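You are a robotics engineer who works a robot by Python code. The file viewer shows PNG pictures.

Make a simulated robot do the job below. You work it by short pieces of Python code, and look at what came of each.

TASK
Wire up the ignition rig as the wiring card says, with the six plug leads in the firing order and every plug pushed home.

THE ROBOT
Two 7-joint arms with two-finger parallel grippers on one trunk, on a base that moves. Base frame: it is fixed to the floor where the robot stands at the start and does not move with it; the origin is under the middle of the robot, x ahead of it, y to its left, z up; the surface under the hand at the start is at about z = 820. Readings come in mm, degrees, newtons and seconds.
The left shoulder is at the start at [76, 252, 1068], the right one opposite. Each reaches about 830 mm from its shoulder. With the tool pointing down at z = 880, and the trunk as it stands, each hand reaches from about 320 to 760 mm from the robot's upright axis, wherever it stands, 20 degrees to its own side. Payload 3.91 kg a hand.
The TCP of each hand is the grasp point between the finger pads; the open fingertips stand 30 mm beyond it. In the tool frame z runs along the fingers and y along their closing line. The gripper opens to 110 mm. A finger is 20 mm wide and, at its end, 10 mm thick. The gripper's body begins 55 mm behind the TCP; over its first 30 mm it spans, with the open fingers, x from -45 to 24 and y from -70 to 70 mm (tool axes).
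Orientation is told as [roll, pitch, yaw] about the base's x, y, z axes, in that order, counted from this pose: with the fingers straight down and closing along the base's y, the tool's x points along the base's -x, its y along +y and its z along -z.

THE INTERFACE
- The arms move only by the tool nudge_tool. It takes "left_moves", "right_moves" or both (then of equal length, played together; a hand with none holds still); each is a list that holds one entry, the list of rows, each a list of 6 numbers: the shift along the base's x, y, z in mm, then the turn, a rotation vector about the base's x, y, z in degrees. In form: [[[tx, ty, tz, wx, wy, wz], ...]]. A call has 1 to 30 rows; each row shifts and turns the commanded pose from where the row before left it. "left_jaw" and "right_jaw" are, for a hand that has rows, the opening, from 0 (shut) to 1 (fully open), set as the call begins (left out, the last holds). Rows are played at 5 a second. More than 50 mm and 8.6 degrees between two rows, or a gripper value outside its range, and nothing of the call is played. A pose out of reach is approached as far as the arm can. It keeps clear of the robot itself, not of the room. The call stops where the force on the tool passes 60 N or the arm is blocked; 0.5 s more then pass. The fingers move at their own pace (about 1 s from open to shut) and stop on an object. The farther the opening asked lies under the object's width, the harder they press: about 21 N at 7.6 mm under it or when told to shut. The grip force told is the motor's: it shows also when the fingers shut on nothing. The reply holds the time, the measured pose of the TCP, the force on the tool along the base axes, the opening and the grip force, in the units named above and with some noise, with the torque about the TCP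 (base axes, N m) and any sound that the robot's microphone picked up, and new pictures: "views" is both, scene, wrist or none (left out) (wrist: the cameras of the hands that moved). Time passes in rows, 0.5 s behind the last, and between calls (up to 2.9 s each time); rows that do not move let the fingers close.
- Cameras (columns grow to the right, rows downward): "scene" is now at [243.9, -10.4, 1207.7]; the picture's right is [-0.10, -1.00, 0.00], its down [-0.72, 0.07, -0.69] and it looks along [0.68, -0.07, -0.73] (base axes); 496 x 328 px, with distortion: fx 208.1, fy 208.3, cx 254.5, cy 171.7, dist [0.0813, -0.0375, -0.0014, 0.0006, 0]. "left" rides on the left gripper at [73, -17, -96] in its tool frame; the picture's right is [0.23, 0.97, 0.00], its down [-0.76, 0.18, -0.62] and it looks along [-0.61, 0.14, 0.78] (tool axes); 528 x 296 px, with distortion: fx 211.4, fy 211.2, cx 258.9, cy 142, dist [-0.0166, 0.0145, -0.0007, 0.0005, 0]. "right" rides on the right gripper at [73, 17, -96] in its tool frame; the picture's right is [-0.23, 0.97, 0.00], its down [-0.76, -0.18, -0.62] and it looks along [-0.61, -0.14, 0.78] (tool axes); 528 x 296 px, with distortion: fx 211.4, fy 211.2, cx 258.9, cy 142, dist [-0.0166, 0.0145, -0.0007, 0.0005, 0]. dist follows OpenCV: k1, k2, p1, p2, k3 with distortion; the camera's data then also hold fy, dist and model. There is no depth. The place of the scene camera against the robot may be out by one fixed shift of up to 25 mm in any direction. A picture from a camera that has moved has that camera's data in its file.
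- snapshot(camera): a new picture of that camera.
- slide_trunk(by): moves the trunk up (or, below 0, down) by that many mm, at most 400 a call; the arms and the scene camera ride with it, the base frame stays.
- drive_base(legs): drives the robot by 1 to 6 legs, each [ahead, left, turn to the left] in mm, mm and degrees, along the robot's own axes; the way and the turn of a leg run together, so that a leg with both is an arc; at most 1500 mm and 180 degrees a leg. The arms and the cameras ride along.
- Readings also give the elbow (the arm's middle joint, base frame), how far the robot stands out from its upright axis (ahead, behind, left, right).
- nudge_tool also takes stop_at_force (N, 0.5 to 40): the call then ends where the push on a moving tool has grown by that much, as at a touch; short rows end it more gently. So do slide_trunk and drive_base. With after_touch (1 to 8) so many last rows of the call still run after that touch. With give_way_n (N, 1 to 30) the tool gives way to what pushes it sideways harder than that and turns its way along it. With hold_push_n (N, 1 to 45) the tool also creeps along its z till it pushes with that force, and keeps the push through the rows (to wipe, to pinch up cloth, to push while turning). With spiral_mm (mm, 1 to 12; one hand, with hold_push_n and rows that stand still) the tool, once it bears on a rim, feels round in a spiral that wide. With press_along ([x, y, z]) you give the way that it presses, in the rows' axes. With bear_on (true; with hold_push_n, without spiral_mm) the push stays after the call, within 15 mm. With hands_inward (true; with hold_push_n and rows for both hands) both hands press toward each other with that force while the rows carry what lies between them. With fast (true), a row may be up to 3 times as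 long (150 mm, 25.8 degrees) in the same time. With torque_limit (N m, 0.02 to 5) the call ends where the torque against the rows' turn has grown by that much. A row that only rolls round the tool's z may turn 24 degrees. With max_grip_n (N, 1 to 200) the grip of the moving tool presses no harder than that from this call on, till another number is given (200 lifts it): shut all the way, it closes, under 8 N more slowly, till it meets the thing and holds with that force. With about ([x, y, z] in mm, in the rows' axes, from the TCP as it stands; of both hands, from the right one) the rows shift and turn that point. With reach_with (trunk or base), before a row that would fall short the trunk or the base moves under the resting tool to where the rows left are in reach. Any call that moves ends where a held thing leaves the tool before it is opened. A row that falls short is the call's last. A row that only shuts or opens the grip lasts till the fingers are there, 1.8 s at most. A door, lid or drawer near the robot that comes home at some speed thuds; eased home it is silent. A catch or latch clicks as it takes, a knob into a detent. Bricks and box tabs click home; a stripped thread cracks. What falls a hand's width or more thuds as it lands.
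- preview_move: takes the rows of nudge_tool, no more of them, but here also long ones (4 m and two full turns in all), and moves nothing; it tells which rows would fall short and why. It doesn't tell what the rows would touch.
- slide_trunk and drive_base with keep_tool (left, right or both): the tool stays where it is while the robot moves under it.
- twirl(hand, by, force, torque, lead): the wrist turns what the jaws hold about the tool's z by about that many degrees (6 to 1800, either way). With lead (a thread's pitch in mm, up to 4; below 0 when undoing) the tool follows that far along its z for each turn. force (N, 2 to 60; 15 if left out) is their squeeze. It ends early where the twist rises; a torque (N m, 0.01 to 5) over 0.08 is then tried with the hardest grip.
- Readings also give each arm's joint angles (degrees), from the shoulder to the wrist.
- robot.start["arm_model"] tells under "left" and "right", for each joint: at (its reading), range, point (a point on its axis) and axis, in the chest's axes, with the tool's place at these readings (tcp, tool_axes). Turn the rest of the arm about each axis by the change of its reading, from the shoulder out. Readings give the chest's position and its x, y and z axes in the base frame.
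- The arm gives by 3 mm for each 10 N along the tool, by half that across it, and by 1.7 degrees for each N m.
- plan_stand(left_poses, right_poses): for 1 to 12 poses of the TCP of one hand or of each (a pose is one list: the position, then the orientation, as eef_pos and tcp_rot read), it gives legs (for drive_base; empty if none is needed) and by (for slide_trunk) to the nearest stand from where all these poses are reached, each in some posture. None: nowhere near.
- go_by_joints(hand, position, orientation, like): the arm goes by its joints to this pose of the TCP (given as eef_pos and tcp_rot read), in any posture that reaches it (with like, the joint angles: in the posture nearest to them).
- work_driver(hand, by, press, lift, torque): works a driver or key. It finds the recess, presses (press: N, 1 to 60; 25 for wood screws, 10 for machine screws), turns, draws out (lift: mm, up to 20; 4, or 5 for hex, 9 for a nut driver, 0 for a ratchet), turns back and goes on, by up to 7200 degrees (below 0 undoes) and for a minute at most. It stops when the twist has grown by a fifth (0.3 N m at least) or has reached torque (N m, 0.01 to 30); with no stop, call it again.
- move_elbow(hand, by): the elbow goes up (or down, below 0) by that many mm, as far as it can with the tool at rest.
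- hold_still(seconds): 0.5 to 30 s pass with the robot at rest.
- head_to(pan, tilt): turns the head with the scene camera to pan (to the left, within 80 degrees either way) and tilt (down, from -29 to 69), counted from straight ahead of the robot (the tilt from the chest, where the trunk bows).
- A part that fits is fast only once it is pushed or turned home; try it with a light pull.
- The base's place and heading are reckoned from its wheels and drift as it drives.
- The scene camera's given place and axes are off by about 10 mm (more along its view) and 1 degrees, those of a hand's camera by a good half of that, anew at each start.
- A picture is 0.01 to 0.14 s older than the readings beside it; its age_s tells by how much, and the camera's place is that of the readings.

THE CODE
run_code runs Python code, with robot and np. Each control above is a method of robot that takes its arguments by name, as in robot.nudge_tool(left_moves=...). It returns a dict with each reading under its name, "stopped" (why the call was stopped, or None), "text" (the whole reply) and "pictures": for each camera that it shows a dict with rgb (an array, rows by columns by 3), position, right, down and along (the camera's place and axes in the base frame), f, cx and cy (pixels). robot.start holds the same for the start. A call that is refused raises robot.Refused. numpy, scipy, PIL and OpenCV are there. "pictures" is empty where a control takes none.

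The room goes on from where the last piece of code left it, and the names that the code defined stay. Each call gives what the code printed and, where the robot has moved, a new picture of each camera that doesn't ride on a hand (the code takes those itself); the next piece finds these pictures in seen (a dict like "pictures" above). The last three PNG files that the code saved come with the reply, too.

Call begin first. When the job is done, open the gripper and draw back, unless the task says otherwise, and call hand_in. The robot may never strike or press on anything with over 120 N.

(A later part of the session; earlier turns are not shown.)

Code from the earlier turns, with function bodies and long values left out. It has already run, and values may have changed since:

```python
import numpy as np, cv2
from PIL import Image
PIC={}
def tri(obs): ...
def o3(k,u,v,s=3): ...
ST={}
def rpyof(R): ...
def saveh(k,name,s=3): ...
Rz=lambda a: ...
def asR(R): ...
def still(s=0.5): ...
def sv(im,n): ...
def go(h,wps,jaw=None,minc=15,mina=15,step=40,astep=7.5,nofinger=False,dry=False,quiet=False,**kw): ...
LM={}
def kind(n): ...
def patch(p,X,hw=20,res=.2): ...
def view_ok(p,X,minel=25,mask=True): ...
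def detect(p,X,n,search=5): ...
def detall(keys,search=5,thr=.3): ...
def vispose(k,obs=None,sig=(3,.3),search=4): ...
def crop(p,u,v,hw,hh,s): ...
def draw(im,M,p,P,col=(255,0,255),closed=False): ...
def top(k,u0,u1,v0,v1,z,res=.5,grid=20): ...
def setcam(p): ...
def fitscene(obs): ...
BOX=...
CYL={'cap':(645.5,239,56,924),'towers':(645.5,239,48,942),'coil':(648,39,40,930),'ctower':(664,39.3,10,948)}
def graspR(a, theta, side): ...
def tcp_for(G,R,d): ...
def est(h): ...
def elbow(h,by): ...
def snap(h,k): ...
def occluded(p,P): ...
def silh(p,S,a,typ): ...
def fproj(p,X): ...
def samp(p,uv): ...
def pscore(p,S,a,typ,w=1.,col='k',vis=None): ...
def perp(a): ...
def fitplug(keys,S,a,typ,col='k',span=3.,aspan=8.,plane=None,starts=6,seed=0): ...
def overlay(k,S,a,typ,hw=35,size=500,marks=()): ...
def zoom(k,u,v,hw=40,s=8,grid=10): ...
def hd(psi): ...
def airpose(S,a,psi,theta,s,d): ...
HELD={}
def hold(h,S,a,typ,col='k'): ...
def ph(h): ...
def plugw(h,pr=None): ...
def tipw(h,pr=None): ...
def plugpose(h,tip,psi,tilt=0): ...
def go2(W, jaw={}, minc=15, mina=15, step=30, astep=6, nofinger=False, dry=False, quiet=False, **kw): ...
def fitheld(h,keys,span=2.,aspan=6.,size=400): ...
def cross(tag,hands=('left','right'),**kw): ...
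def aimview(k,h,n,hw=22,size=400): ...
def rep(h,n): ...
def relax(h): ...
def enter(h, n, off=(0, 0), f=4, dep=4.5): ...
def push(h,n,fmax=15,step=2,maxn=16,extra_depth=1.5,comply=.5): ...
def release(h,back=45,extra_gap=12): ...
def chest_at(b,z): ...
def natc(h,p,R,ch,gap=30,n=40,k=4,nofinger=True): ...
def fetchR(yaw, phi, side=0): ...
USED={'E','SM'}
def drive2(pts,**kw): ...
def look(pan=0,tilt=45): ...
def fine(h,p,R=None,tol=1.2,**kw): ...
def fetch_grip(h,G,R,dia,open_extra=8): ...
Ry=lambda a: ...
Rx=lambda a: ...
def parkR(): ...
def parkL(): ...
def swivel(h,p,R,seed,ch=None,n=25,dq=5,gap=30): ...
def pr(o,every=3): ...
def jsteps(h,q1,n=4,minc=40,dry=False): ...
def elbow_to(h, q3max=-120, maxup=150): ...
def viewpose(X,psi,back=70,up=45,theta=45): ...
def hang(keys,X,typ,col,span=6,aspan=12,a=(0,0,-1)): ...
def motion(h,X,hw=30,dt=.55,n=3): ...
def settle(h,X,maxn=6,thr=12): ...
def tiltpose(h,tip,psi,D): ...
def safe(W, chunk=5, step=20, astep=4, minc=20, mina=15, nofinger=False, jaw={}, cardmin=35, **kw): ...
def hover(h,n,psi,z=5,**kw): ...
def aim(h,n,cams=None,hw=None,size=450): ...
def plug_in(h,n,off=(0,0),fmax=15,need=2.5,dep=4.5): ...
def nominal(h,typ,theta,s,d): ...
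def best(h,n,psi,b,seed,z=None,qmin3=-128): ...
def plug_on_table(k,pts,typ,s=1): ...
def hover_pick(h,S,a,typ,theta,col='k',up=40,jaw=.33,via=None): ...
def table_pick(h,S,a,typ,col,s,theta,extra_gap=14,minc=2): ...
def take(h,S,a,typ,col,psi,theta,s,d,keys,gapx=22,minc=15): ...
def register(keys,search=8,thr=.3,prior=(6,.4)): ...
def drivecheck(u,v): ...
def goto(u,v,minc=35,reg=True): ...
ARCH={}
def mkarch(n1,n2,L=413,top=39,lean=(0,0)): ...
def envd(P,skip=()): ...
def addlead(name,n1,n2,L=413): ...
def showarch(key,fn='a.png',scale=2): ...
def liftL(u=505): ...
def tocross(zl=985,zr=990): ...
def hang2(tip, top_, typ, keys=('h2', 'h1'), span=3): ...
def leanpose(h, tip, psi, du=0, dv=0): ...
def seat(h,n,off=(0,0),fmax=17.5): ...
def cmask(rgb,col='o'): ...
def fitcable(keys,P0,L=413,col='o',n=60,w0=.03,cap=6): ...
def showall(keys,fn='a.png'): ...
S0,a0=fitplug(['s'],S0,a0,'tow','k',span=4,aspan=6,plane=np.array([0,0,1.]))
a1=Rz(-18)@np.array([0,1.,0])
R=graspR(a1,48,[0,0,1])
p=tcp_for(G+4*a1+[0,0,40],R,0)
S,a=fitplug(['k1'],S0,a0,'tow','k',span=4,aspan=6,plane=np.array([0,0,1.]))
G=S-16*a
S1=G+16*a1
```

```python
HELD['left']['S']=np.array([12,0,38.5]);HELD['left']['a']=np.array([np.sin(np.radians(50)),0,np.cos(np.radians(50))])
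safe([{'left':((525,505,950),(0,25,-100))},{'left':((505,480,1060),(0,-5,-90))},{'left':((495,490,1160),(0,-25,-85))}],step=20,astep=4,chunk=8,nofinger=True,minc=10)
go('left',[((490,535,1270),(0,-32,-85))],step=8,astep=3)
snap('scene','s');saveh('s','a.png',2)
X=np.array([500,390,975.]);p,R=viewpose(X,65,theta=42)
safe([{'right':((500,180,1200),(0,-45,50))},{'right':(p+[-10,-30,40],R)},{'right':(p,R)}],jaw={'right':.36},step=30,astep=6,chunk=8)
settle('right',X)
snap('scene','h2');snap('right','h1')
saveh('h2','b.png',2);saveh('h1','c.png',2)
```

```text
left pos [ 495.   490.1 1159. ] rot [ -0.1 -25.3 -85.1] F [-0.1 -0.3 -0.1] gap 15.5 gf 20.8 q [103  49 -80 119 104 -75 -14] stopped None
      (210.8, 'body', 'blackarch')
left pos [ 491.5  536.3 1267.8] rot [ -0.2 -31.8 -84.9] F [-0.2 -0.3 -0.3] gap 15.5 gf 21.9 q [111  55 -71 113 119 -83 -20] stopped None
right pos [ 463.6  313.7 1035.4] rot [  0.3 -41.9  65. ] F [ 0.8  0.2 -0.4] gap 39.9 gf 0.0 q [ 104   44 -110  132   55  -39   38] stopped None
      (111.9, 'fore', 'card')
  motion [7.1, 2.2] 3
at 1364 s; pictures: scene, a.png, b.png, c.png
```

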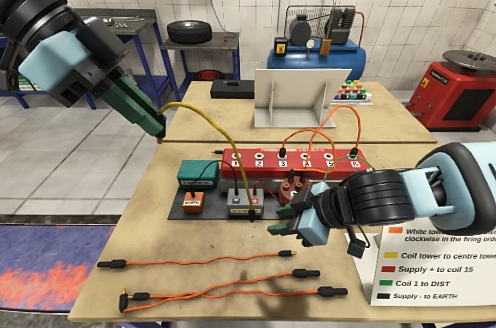

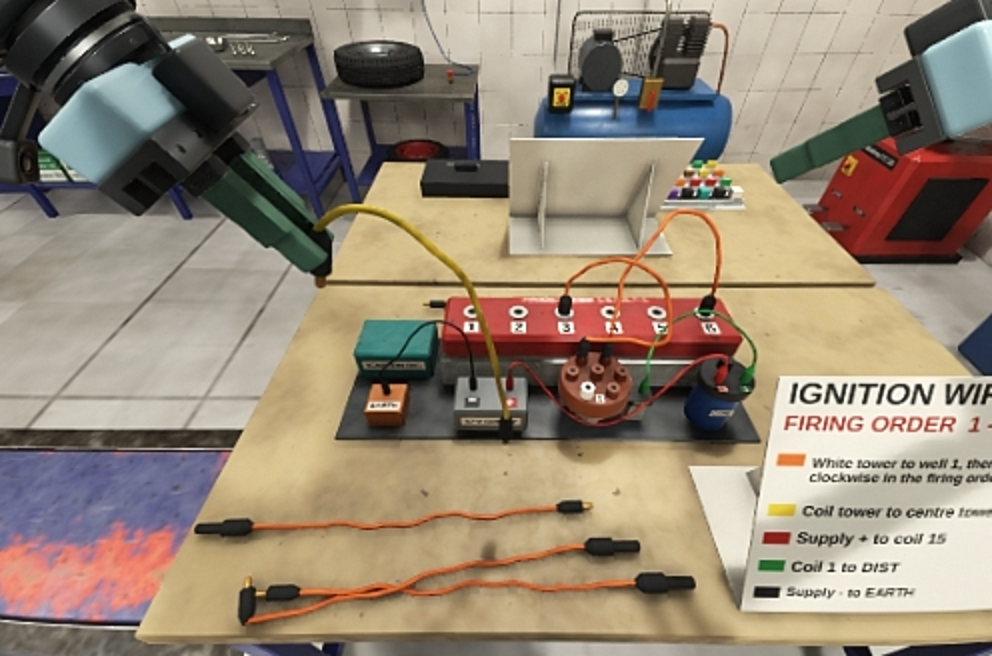

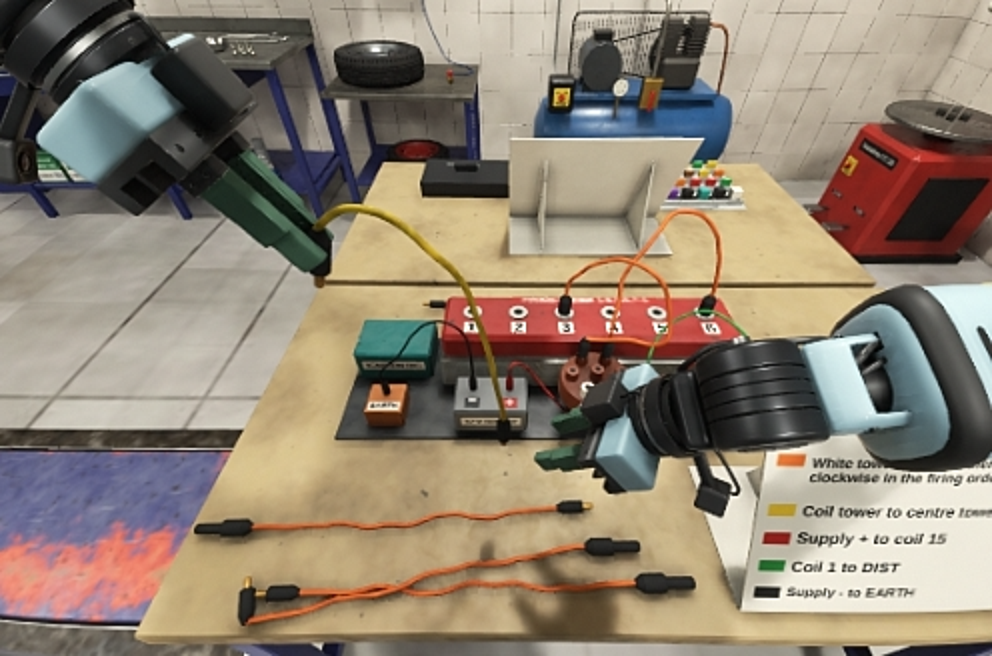

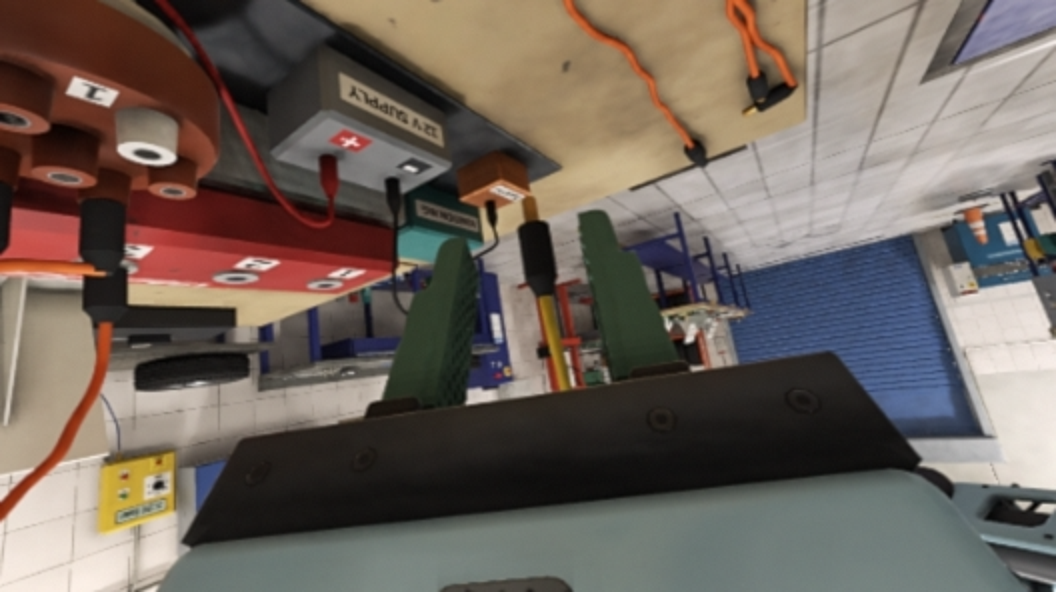

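```python
X,e=tri([o3('h2',504,429,2),o3('h1',537,252,2)]);print(X,e)
S,a=hang(['h1','h2'],X,'tow','k',span=3);Image.open('a.png').save('c.png')
take('right',S,a,'tow','k',72,42,19,7,['h1','h2'],minc=20)
```

```text
[ 496.2  381.3 1002.3] [0.4, 0.4]
  plug S [496.6 382.4 987.5] a [0.001, 0.009, -1.0]
  plug S [496.8 382.8 987.6] a [0.002, 0.025, -1.0]
right pos [ 493.2  368.3 1023.3] rot [  0.  -43.5  71.6] F [0.2 0.4 0.9] gap 15.9 gf 21.3 q [ 102   33 -111  120   62  -32   29] stopped None
  held right tow S [13.6  0.  36.8] theta 42.1
at 1369 s; pictures: scene, c.png, a.png, b.png
```

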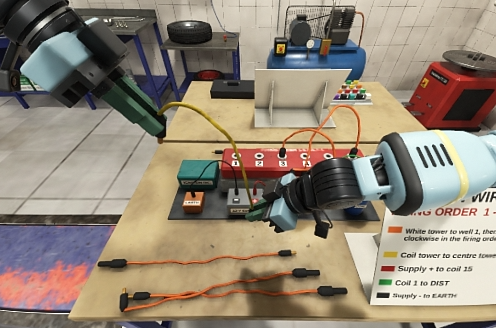

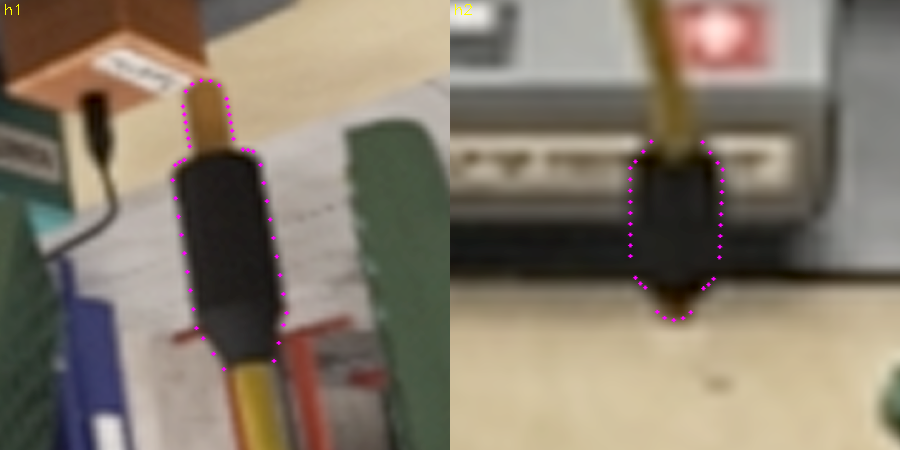

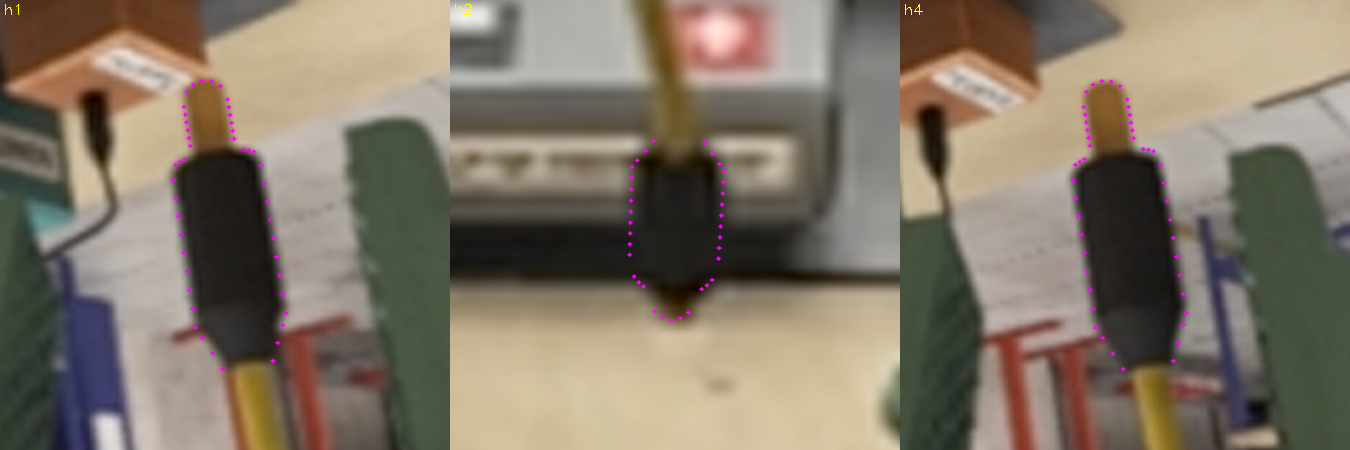

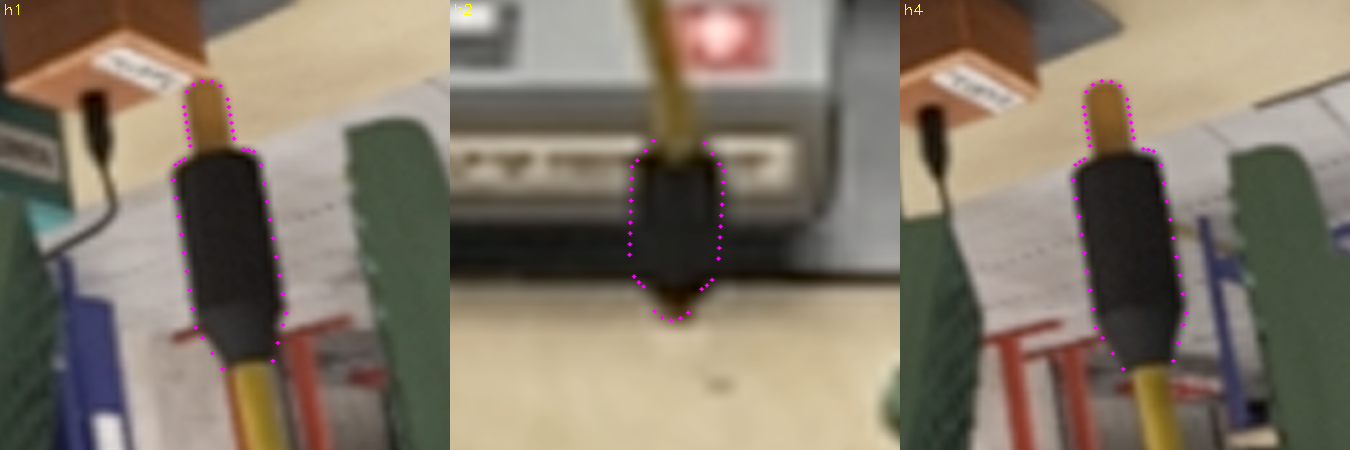

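```python
safe([{'left':((510,550,1160),(0,-38,-72)),'right':leanpose('right',(515,380,985),62,4,0)},
      {'left':leanpose('left',(535,525,1005),-48,4,0),'right':leanpose('right',(535,395,1005),45,4,0)}],step=15,astep=3,chunk=10)
cross('x0',span=3)
snap('scene','s');saveh('s','b.png',2)
qL=np.array(ST['left_joint angles'],float);qR=np.array(ST['right_joint angles'],float)
IGN={'greenarch'}
for b in [(160,205),(190,170),(220,170)]:
    for psi in (-20,-35):best('left','TC',psi,b,qL)
    for psi in (90,105):best('right','CT',psi,b,qR)
    print()
IGN=set()
```

```text
left pos [ 523.4  542.9 1055.9] rot [ -4.3 -47.3 -44.7] F [0.6 0.6 0.5] gap 15.5 gf 21.0 q [ 83  67 -86 131  63 -41  25] stopped None
      (133.2, 'body', 'blackarch')
right pos [ 529.4  382.9 1058.5] rot [  4.  -39.5  42.3] F [-0.6  0.3 -0.5] gap 15.9 gf 21.1 q [ 103   26 -103  118   54  -52   62] stopped None
      (119.1, 'fore', 'card')
  held left tow S [11.2 -0.  40.3] theta 48.7
  held right tow S [14.2  0.  37.4] theta 43.3
left TC -20 (160, 205) 26 [104, 24, -121, 118, 22, -63, 103] [ 492.  568. 1250.] (60.6, 'body', 'a6')
left TC -35 (160, 205) 27 [101, 32, -118, 117, 21, -47, 86] [ 473.  610. 1237.] (60.7, 'body', 'a6')
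right CT 90 (160, 205) 15 [109, 43, -124, 86, 149, -43, -83] [ 436. -257. 1267.] (53.8, 'fore', 'card')
right CT 105 (160, 205) 26 [97, 41, -106, 75, 138, -63, -90] [ 446. -242. 1224.] (39.0, 'body', 'a6')

left TC -20 (190, 170) 18 [107, 29, -126, 126, 18, -65, 108] [ 510.  560. 1262.] (60.6, 'body', 'a6')
left TC -35 (190, 170) 19 [108, 36, -127, 125, 14, -47, 94] [ 490.  598. 1263.] (60.7, 'body', 'a6')
right CT 90 (190, 170) 23 [108, 44, -122, 95, 141, -37, -74] [ 464. -294. 1266.] (55.8, 'body', 'a6')
right CT 105 (190, 170) 32 [96, 42, -104, 85, 132, -57, -81] [ 471. -283. 1218.] (39.0, 'body', 'a6')

left TC -20 (220, 170) 13 [106, 29, -126, 131, 16, -70, 109] [ 541.  560. 1255.] (60.6, 'body', 'a6')
left TC -35 (220, 170) 13 [107, 37, -127, 131, 12, -52, 97] [ 518.  601. 1259.] (60.7, 'body', 'a6')
right CT 90 (220, 170) 29 [106, 49, -118, 103, 130, -36, -65] [ 477. -314. 1254.] (55.8, 'body', 'a6')
right CT 105 (220, 170) 36 [94, 46, -101, 93, 128, -55, -77] [ 485. -302. 1213.] (39.0, 'body', 'a6')
at 1375 s; pictures: scene, a.png, b.png
```

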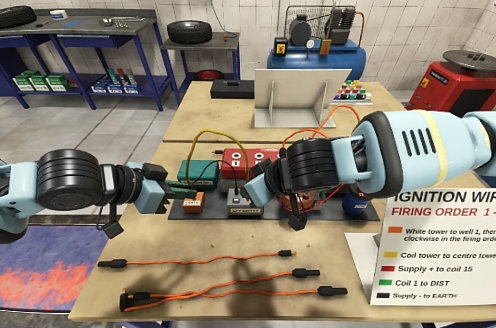

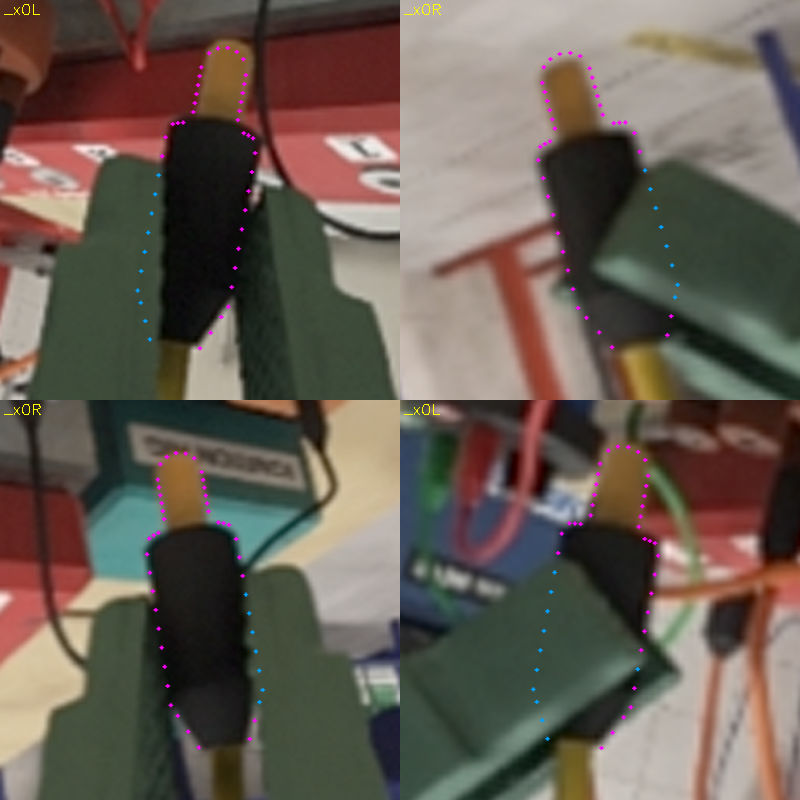

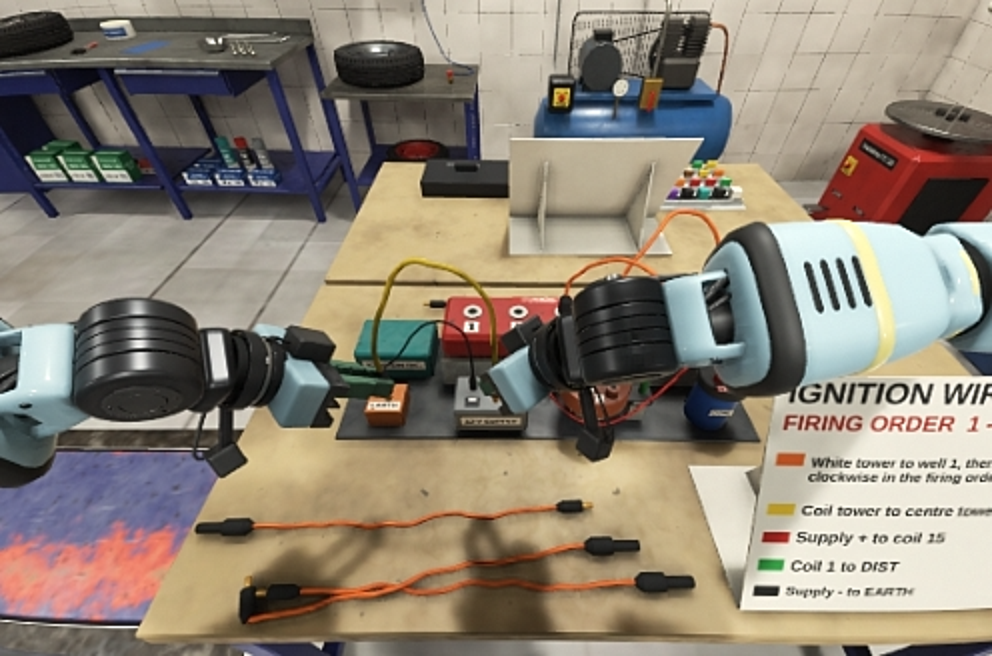

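```python
safe([{'left':plugpose('left',(510,520,1090),-38),'right':plugpose('right',(520,340,1100),62)}],step=20,astep=4,chunk=8)
goto(175,185,minc=30)
saveh('s','c.png',2)
safe([{'left':plugpose('left',(600,270,1090),-32),'right':plugpose('right',(635,60,1100),88)},
      {'left':plugpose('left',LM['TC']+[-12,6,75],-30),'right':plugpose('right',LM['CT']+[0,0,100],100)}],step=20,astep=4,chunk=6,minc=10)
still();snap('scene','s');snap('left','aL');snap('right','aR');register(['aR','aL','s'],search=4)
saveh('s','a.png',2);saveh('aR','b.png',2)
```

```text
left pos [ 492.4  533.3 1140.1] rot [ -0.1 -48.6 -37.9] F [ 0.3  0.2 -0.1] gap 15.5 gf 20.9 q [ 90  67 -77 144  58 -59  47] stopped None
      (220.3, 'body', 'blackarch')
right pos [ 512.4  326.2 1153.4] rot [ -0.3 -43.   62.1] F [-0.1  0.2  0. ] gap 15.9 gf 20.9 q [ 116   42 -101  125   81  -44   28] stopped None
      (150.5, 'body', 'a3')
  drive clear (69.2, 'cam', 'card', 'right')
base [170.5 188.4  -0.4] None
register [0.04, -0.51, 0.69] n {'s': 3} pic corr [[-0.0, 0.0, 0.1]] base [170.1 188.6  -0.3]
left pos [ 611.5  255.6 1070.5] rot [ -0.2 -48.9 -29.7] F [ 1.4  0.4 -0.7] gap 15.5 gf 21.5 q [ 83  41 -83 129  35 -69  64] stopped None
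      (97.4, 'body', 'a3')
right pos [ 665.9   24.9 1101.6] rot [  0.  -43.3  99.9] F [-0.  -0.2 -0.5] gap 15.9 gf 20.7 q [ 97  45 -88  86 127 -69 -67] stopped None
      (80.7, 'body', 'a6')
register [0.02, -0.11, -0.71] n {'aR': 2, 'aL': 3, 's': 3} pic corr [[-0.3, -0.3, -0.6], [0.3, 0.2, 0.9], [0.1, 0.3, 0.1]] base [169.7 186.5  -0.4]
at 1384 s; pictures: scene, c.png, a.png, b.png
```

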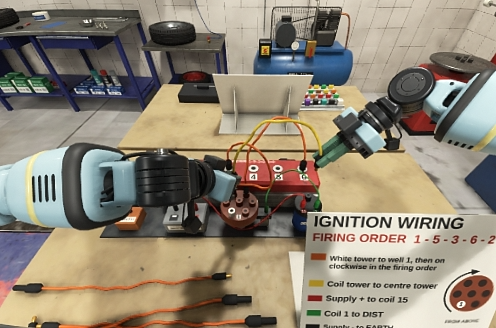

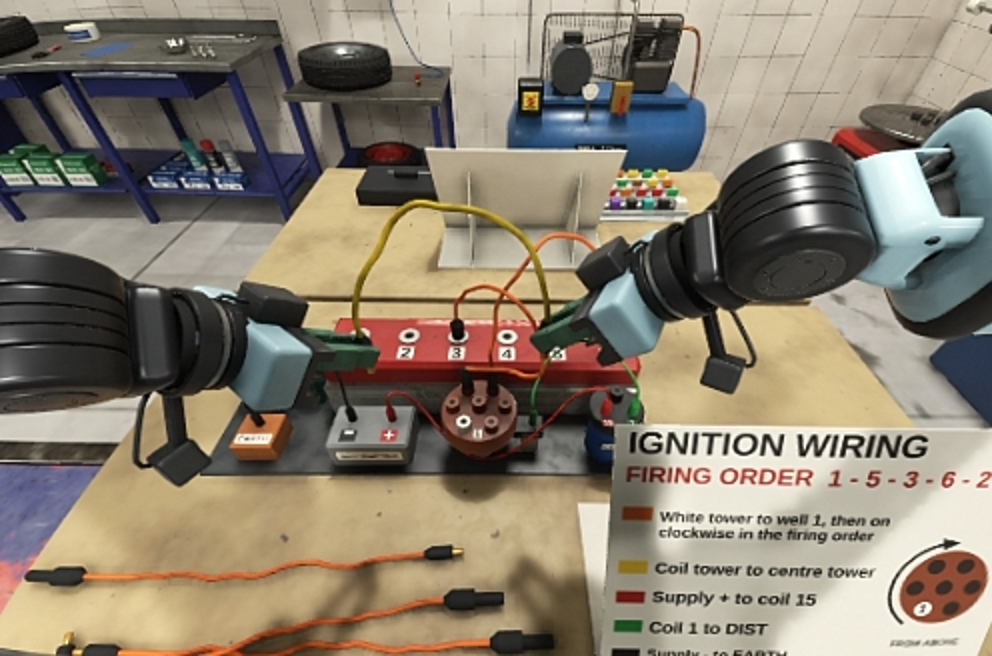

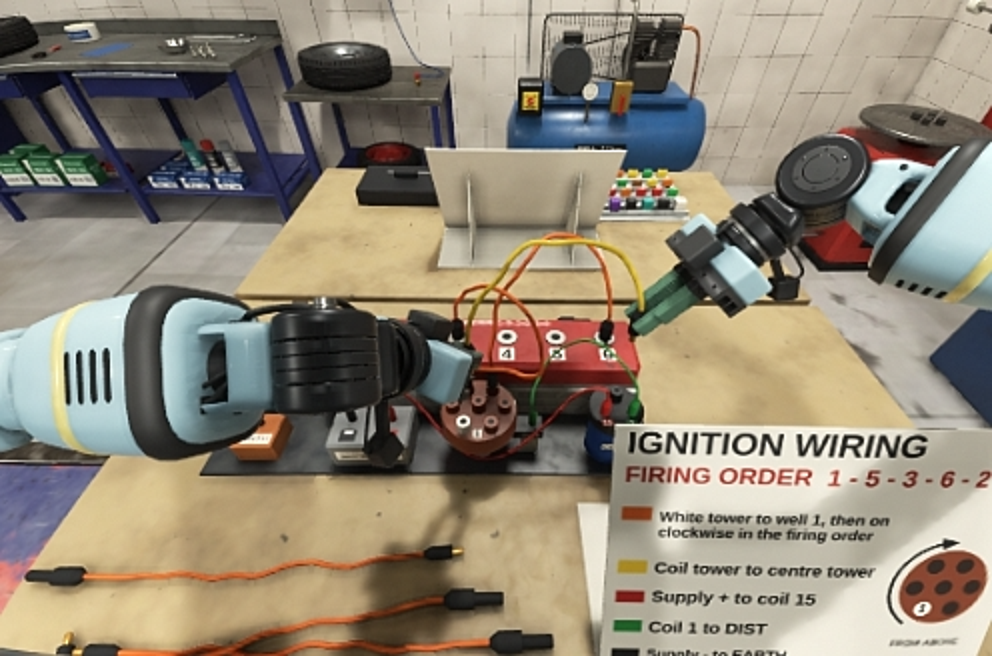

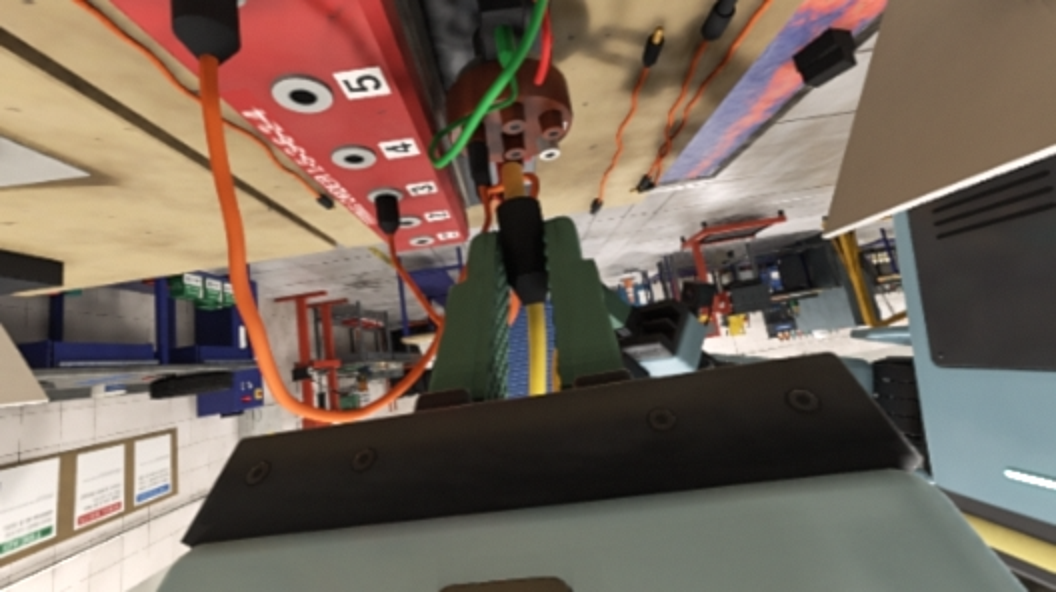

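```python
P0=[LM['C1']+[0,0,33],(640,20,990),(655,40,1020),(675,80,1030),(680,120,1015),(665,150,975),(650,159,945),LM['D']+[0,0,33]]
C=fitcable(['s','aR','aL','c1','c2','caR','caL'],P0,L=275,col='g');print(np.round(C[::4]))
ARCH['ag']=C;BOX.pop('greenarch')
for n in('C1','C15','D','SP','SM','E'):CYL['p'+n]=(LM[n][0],LM[n][1],6,LM[n][2]+30)
showall(['s','aR','aL','caR'])
```

```text
len 417.5673022219216
[[ 636.   20.  963.]
 [ 645.    4.  929.]
 [ 647.    1.  925.]
 [ 641.   14.  954.]
 [ 636.   20.  953.]
 [ 636.   14.  924.]
 [ 638.   10.  932.]
 [ 642.   15.  966.]
 [ 648.   31.  999.]
 [ 656.   59. 1006.]
 [ 664.   93.  990.]
 [ 670.  126.  967.]
 [ 673.  150.  947.]
 [ 671.  155.  947.]
 [ 660.  151.  947.]]
at 1384 s; pictures: _t.png, a.png
```

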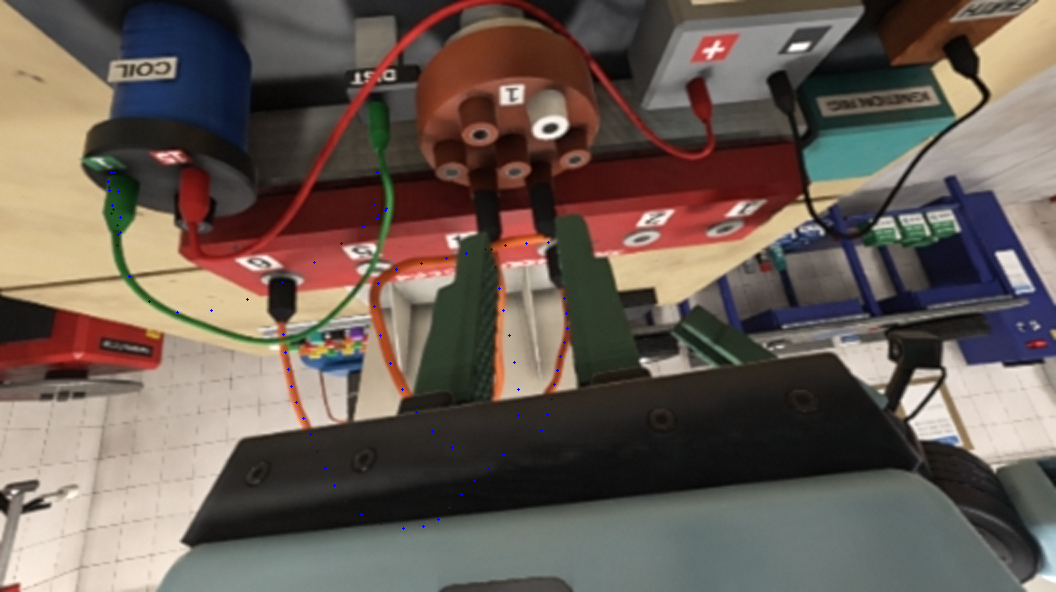

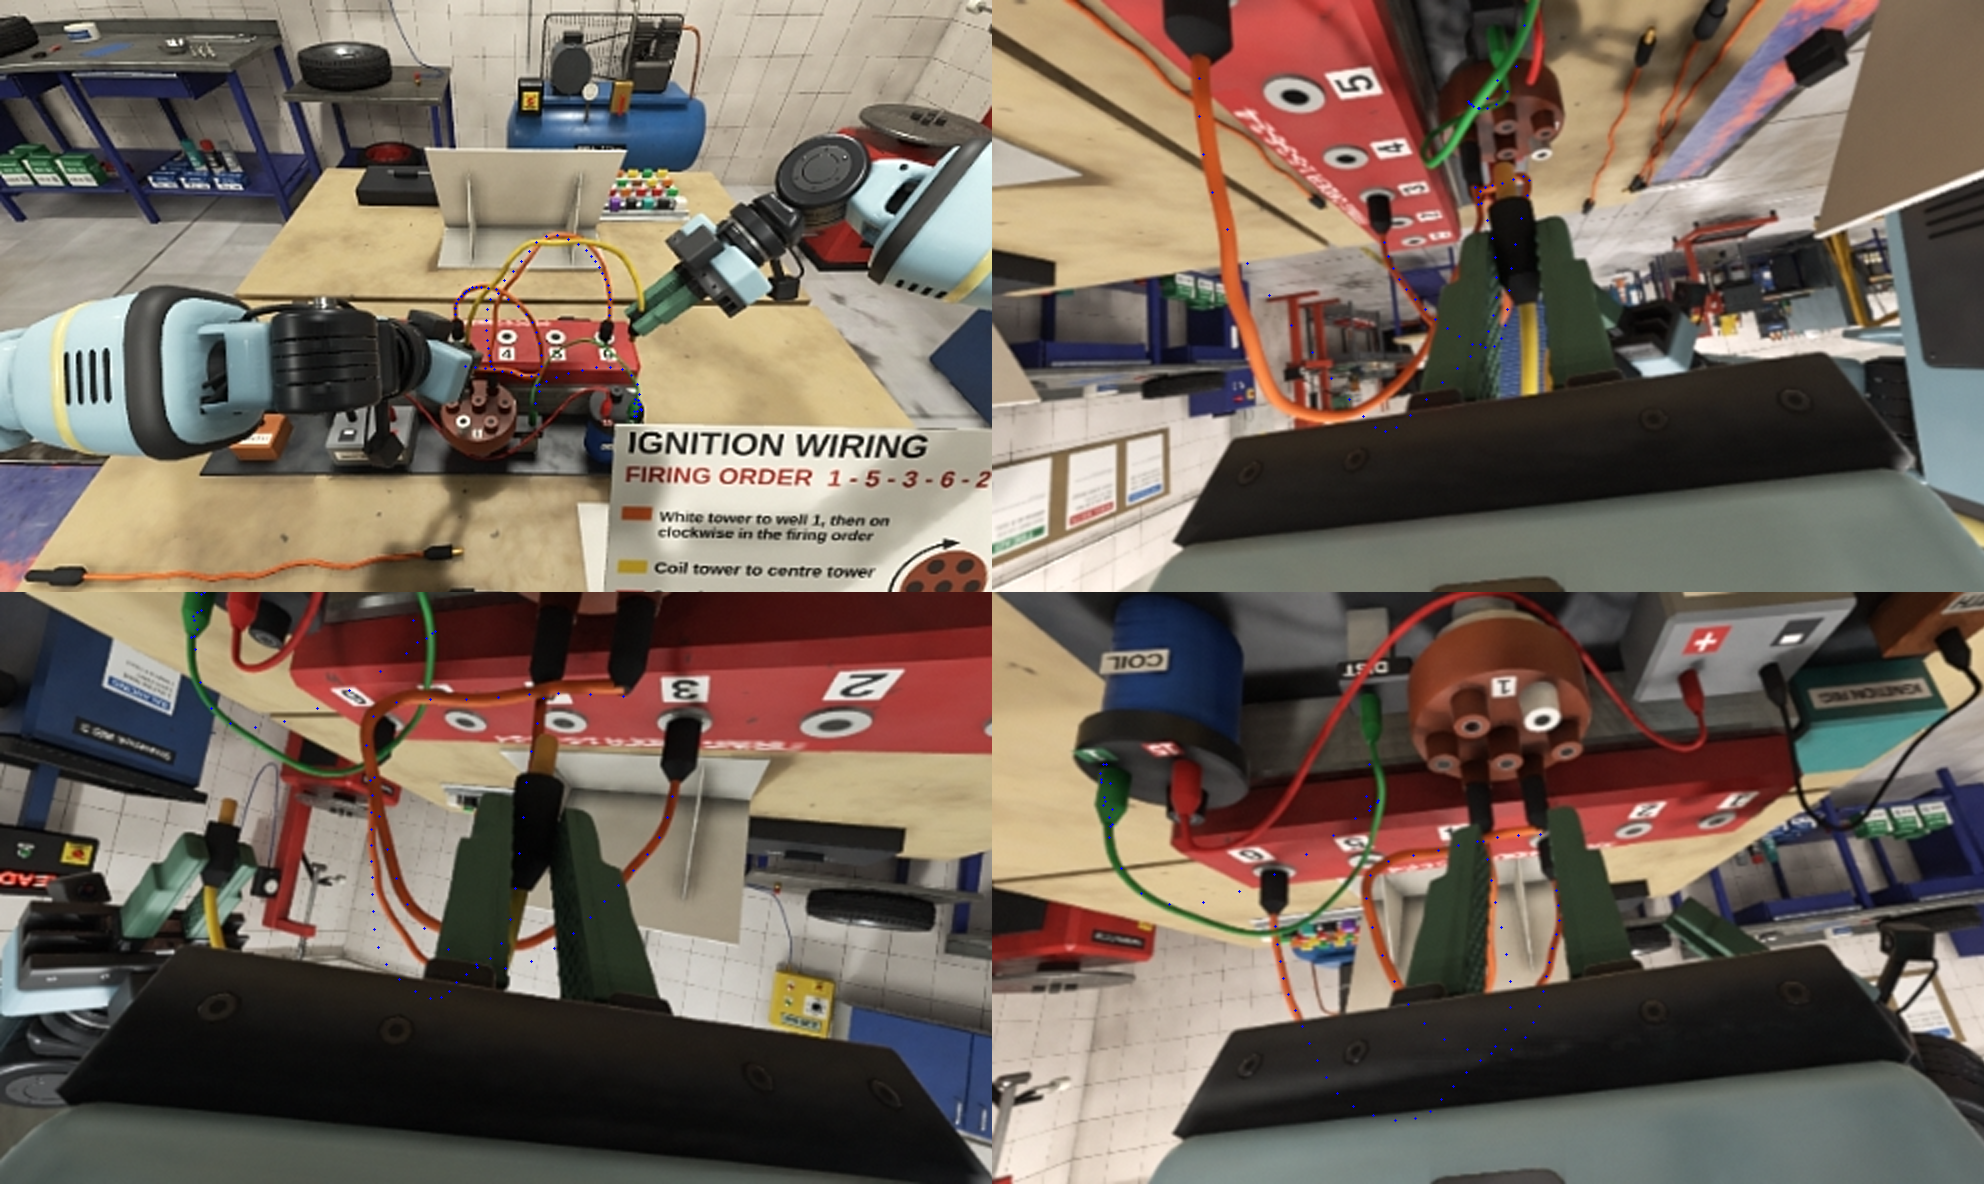

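```python
def cmask(rgb,col='o'):
    hsv=cv2.cvtColor(rgb,cv2.COLOR_RGB2HSV).astype(int);H,S_,V=hsv[...,0],hsv[...,1],hsv[...,2]
    if col=='o':return (H>=6)&(H<=15)&(S_>150)&(V>95)
    if col=='y':return (H>=20)&(H<=32)&(S_>150)&(V>90)
    if col=='g':
        r,g,b=[rgb[...,i].astype(int) for i in range(3)];return (g>r*1.05+8)&(g>b*1.35+8)&(g>55)
print(tri([o3('s',580,341,2),o3('aR',437,163,2)]),tri([o3('caR',265,342,2),o3('aL',335,181,2)]))
P0=[LM['C1']+[0,0,33],(640,20,990),(655,40,1018),(675,75,1032),(680,115,1022),(668,148,985),(653,159,950),LM['D']+[0,0,33]]
C=fitcable(['aR','aL','caR','caL'],P0,L=275,col='g',w0=.25,cap=4);print(np.round(C[::4]))
ARCH['ag']=C
def showall(keys,fn='a.png',only=None):
    ims=[]
    for k in keys:
        p=setcam(PIC[k]);im=cv2.resize(p['rgb'],None,fx=2,fy=2,interpolation=cv2.INTER_CUBIC)
        for n,C in ARCH.items():
            if only and n not in only:continue
            C=C[((C-p['position'])@p['along'])>20]
            for u,v in fproj(p,C[::2]):cv2.circle(im,(int((u+.5)*2),int((v+.5)*2)),2,(0,255,255),-1)
        ims.append(im[:592,:992])
    if len(ims)%2:ims.append(ims[0]*0)
    Image.fromarray(np.vstack([np.hstack(ims[i:i+2]) for i in range(0,len(ims),2)])).resize((1488,444*(len(ims)//2))).save(fn)
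showall(['s','aR','aL','caR'],only=['ag'])
```

```text
(array([ 697.2,   95.9, 1014.1]), [0.9, 0.9]) (array([ 721.8,   53.7, 1010.7]), [1.4, 1.4])
len 271.5023165320284
[[ 636.   20.  963.]
 [ 639.   23.  981.]
 [ 646.   29.  996.]
 [ 657.   40. 1005.]
 [ 669.   52. 1013.]
 [ 680.   65. 1019.]
 [ 689.   79. 1020.]
 [ 696.   95. 1015.]
 [ 699.  111. 1005.]
 [ 699.  125.  991.]
 [ 695.  137.  977.]
 [ 686.  147.  963.]
 [ 673.  155.  953.]
 [ 656.  160.  947.]
 [ 646.  161.  936.]]
at 1384 s; pictures: a.png
```

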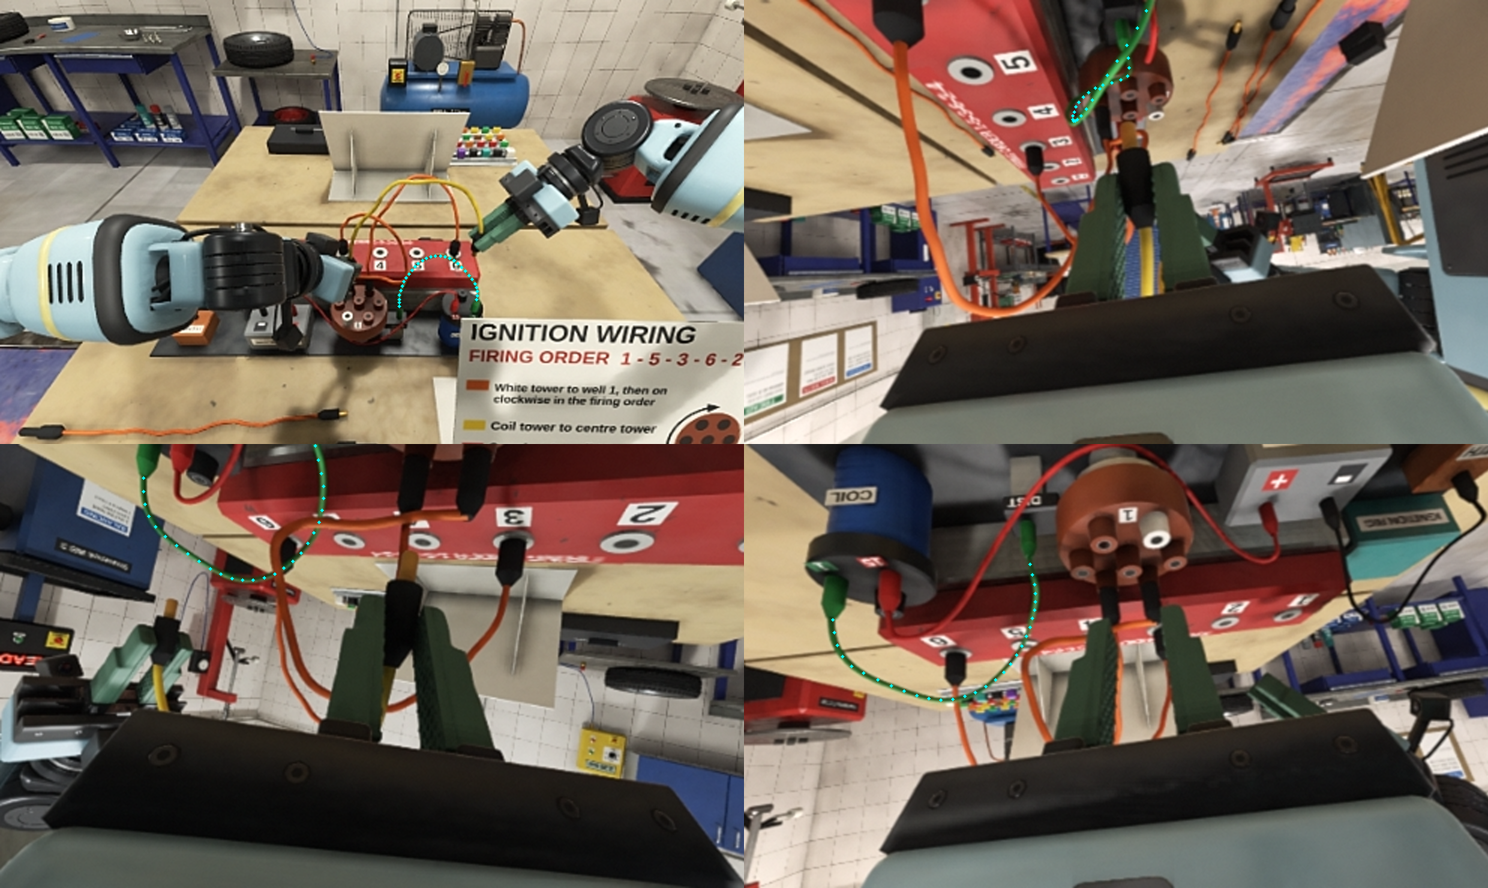

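```python
IGN={'ag'}
safe([{'left':plugpose('left',LM['TC']+[-8,4,40],-30),'right':plugpose('right',(688,0,1040),110)},
      {'left':plugpose('left',LM['TC']+[-3,2,15],-30),'right':plugpose('right',(688,0,957),110)}],step=15,astep=3,chunk=6,minc=10,nofinger=True)
snap('right','aR');saveh('aR','c.png',2)
go('right',[plugpose('right',LM['CT']+[0,0,6],110)],step=5,nofinger=True,minc=8,stop_at_force=3)
fine('right',*plugpose('right',LM['CT']+[0,0,5],110));still()
aim('right','CT');saveh('aR','b.png',2)
```

```text
right pos [ 694.   -15.3 1094.2] rot [  0.  -43.3 110.4] F [-0.4  0.2 -0.2] gap 15.9 gf 21.0 q [ 110   38 -114   68  149  -76  -94] stopped None
   elbow [ 457.5 -250.1 1292.1] (78.5, 'finger', 'a6')
left pos [ 623.7  252.2 1008.6] rot [  0.6 -48.6 -30.3] F [-0.4  0.4  0.2] gap 15.4 gf 21.3 q [ 77  40 -87 124  26 -64  64] stopped None
      (66.6, 'body', 'a6')
right pos [ 693.6  -13.5 1007.3] rot [  0.1 -43.2 109.8] F [ 0.1 -0.4  0.3] gap 15.9 gf 20.6 q [  97   37 -107   65  142  -72  -97] stopped None
      (57.0, 'body', 'a6')
right pos [ 671.2   23.5 1007.5] rot [  0.1 -43.2 109.8] F [0.3 0.3 0.8] gap 15.9 gf 21.4 q [  98   38 -107   75  139  -66  -90] stopped None
   own pic: tip- CT [-0.1  0.8  4.9] F [-0.7 -0.3  0. ]
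at 1392 s; pictures: scene, c.png, a.png, b.png
```

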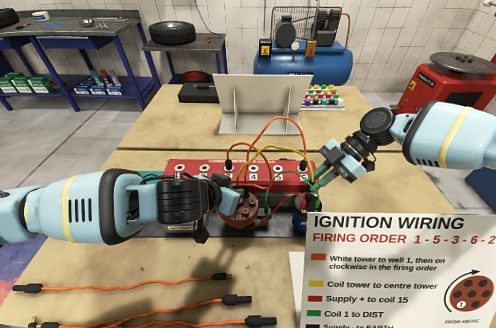

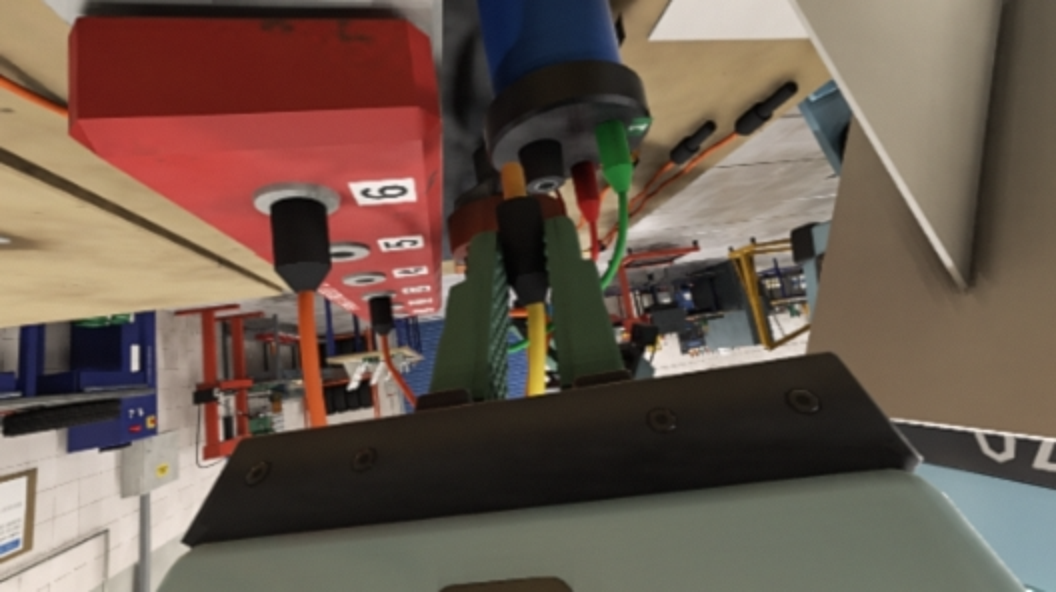

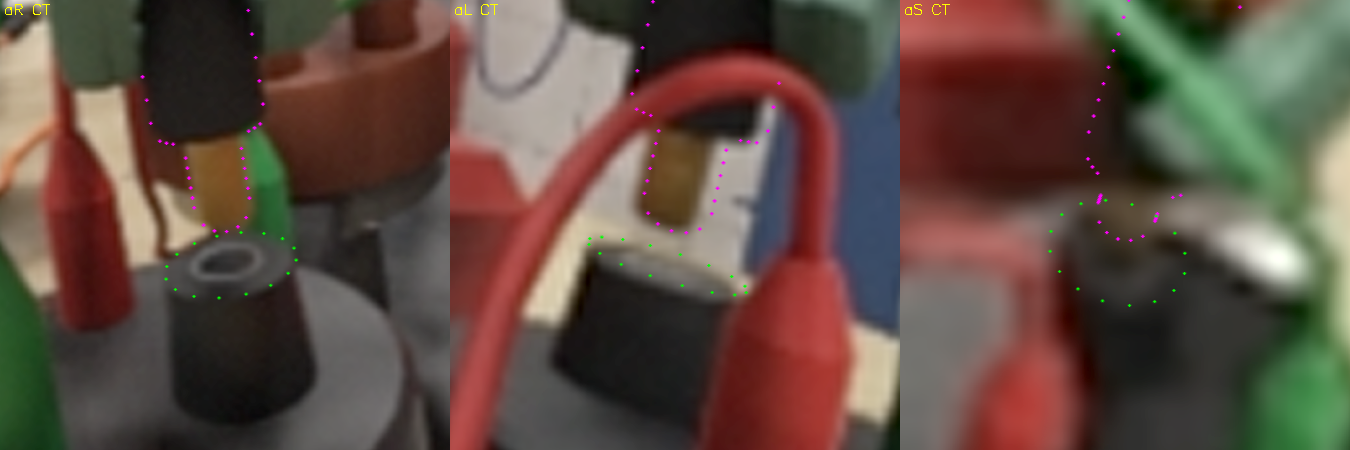

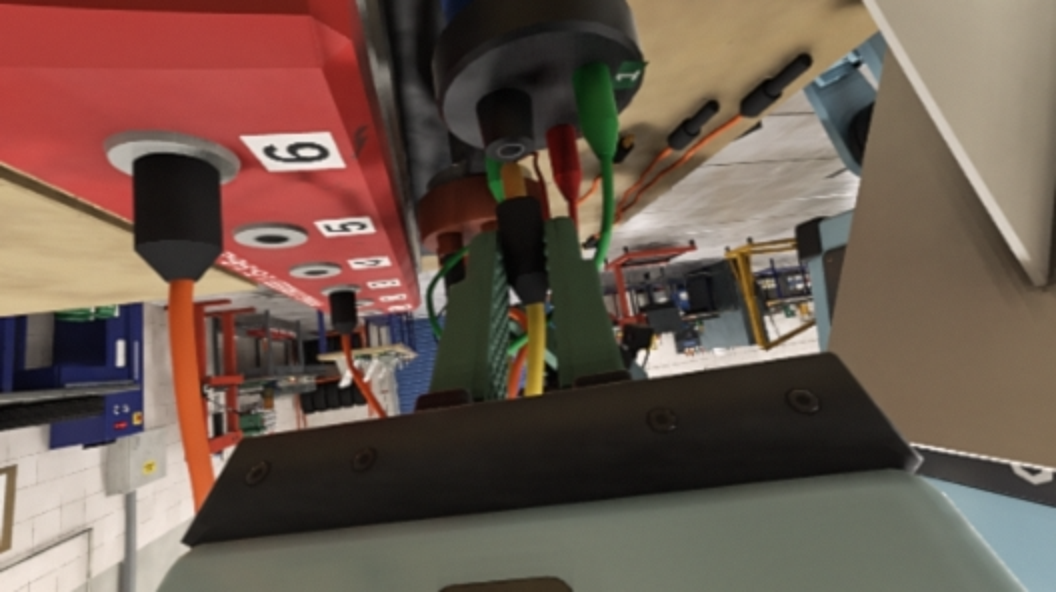

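```python
ok=seat('right','CT',(0,-.9));aim('right','CT',cams=('right','left'));Image.open('a.png').save('b.png')
if ok:
    relax('right');USED.add('CT')
    hover('left','TC',-30,minc=8);aim('left','TC')
```

```text
tip- CT [ 0.3 -1.2  2.3] F [-0.3  0.6  1.5] gap 15.9
   tip- CT [-0.9 -0.2 -4.3] F [-1.4  1.7  2.7] gap 15.9
   tip- CT [-1.5  0.1 -5.3] F [-3.   0.1  4.4] gap 15.9
   tip- CT [-0.2  0.3 -8.5] F [-1.3  2.1  3.1] gap 15.9
   tip- CT [ -0.5   0.  -10.1] F [-1.6 -1.   6.9] gap 15.9
   tip- CT [ -0.7  -0.6 -10.9] F [-1.8 -1.4 11.5] gap 15.9
   tip- CT [ -0.1  -0.4 -11.3] F [-4.8 -1.2 13. ] gap 15.9
   >> heard: snap
   tip- CT [ -1.2  -0.6 -14.6] F [-3.5 -1.5 11.2] gap 15.9
   tip- CT [ -0.8  -0.1 -15.5] F [-2.6 -1.4 11.9] gap 15.9
   tip- CT [ -0.6  -0.3 -15.4] F [-2.7 -2.4 15.6] gap 15.9
   tip- CT [ -0.6  -0.5 -15.6] F [-1.3 -2.  20.3] gap 15.9
snap True (36.5, 'body', 'a6')
   own pic: tip- CT [ -0.2   0.2 -16. ] F [-1.3 -2.  20.3]
   relaxed F [-1.4  1.6  5.2]
left pos [ 627.1  249.4 1000.4] rot [ -0.2 -49.  -29.9] F [0.1 1.  0.3] gap 15.4 gf 21.7 q [ 76  39 -88 122  25 -62  64] stopped None
      (61.3, 'body', 'a6')
   own pic: tip- TC [ 0.  -0.3  3.8] F [ 0.  -0.1 -0.6]
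at 1410 s; pictures: scene, b.png, a.png
```

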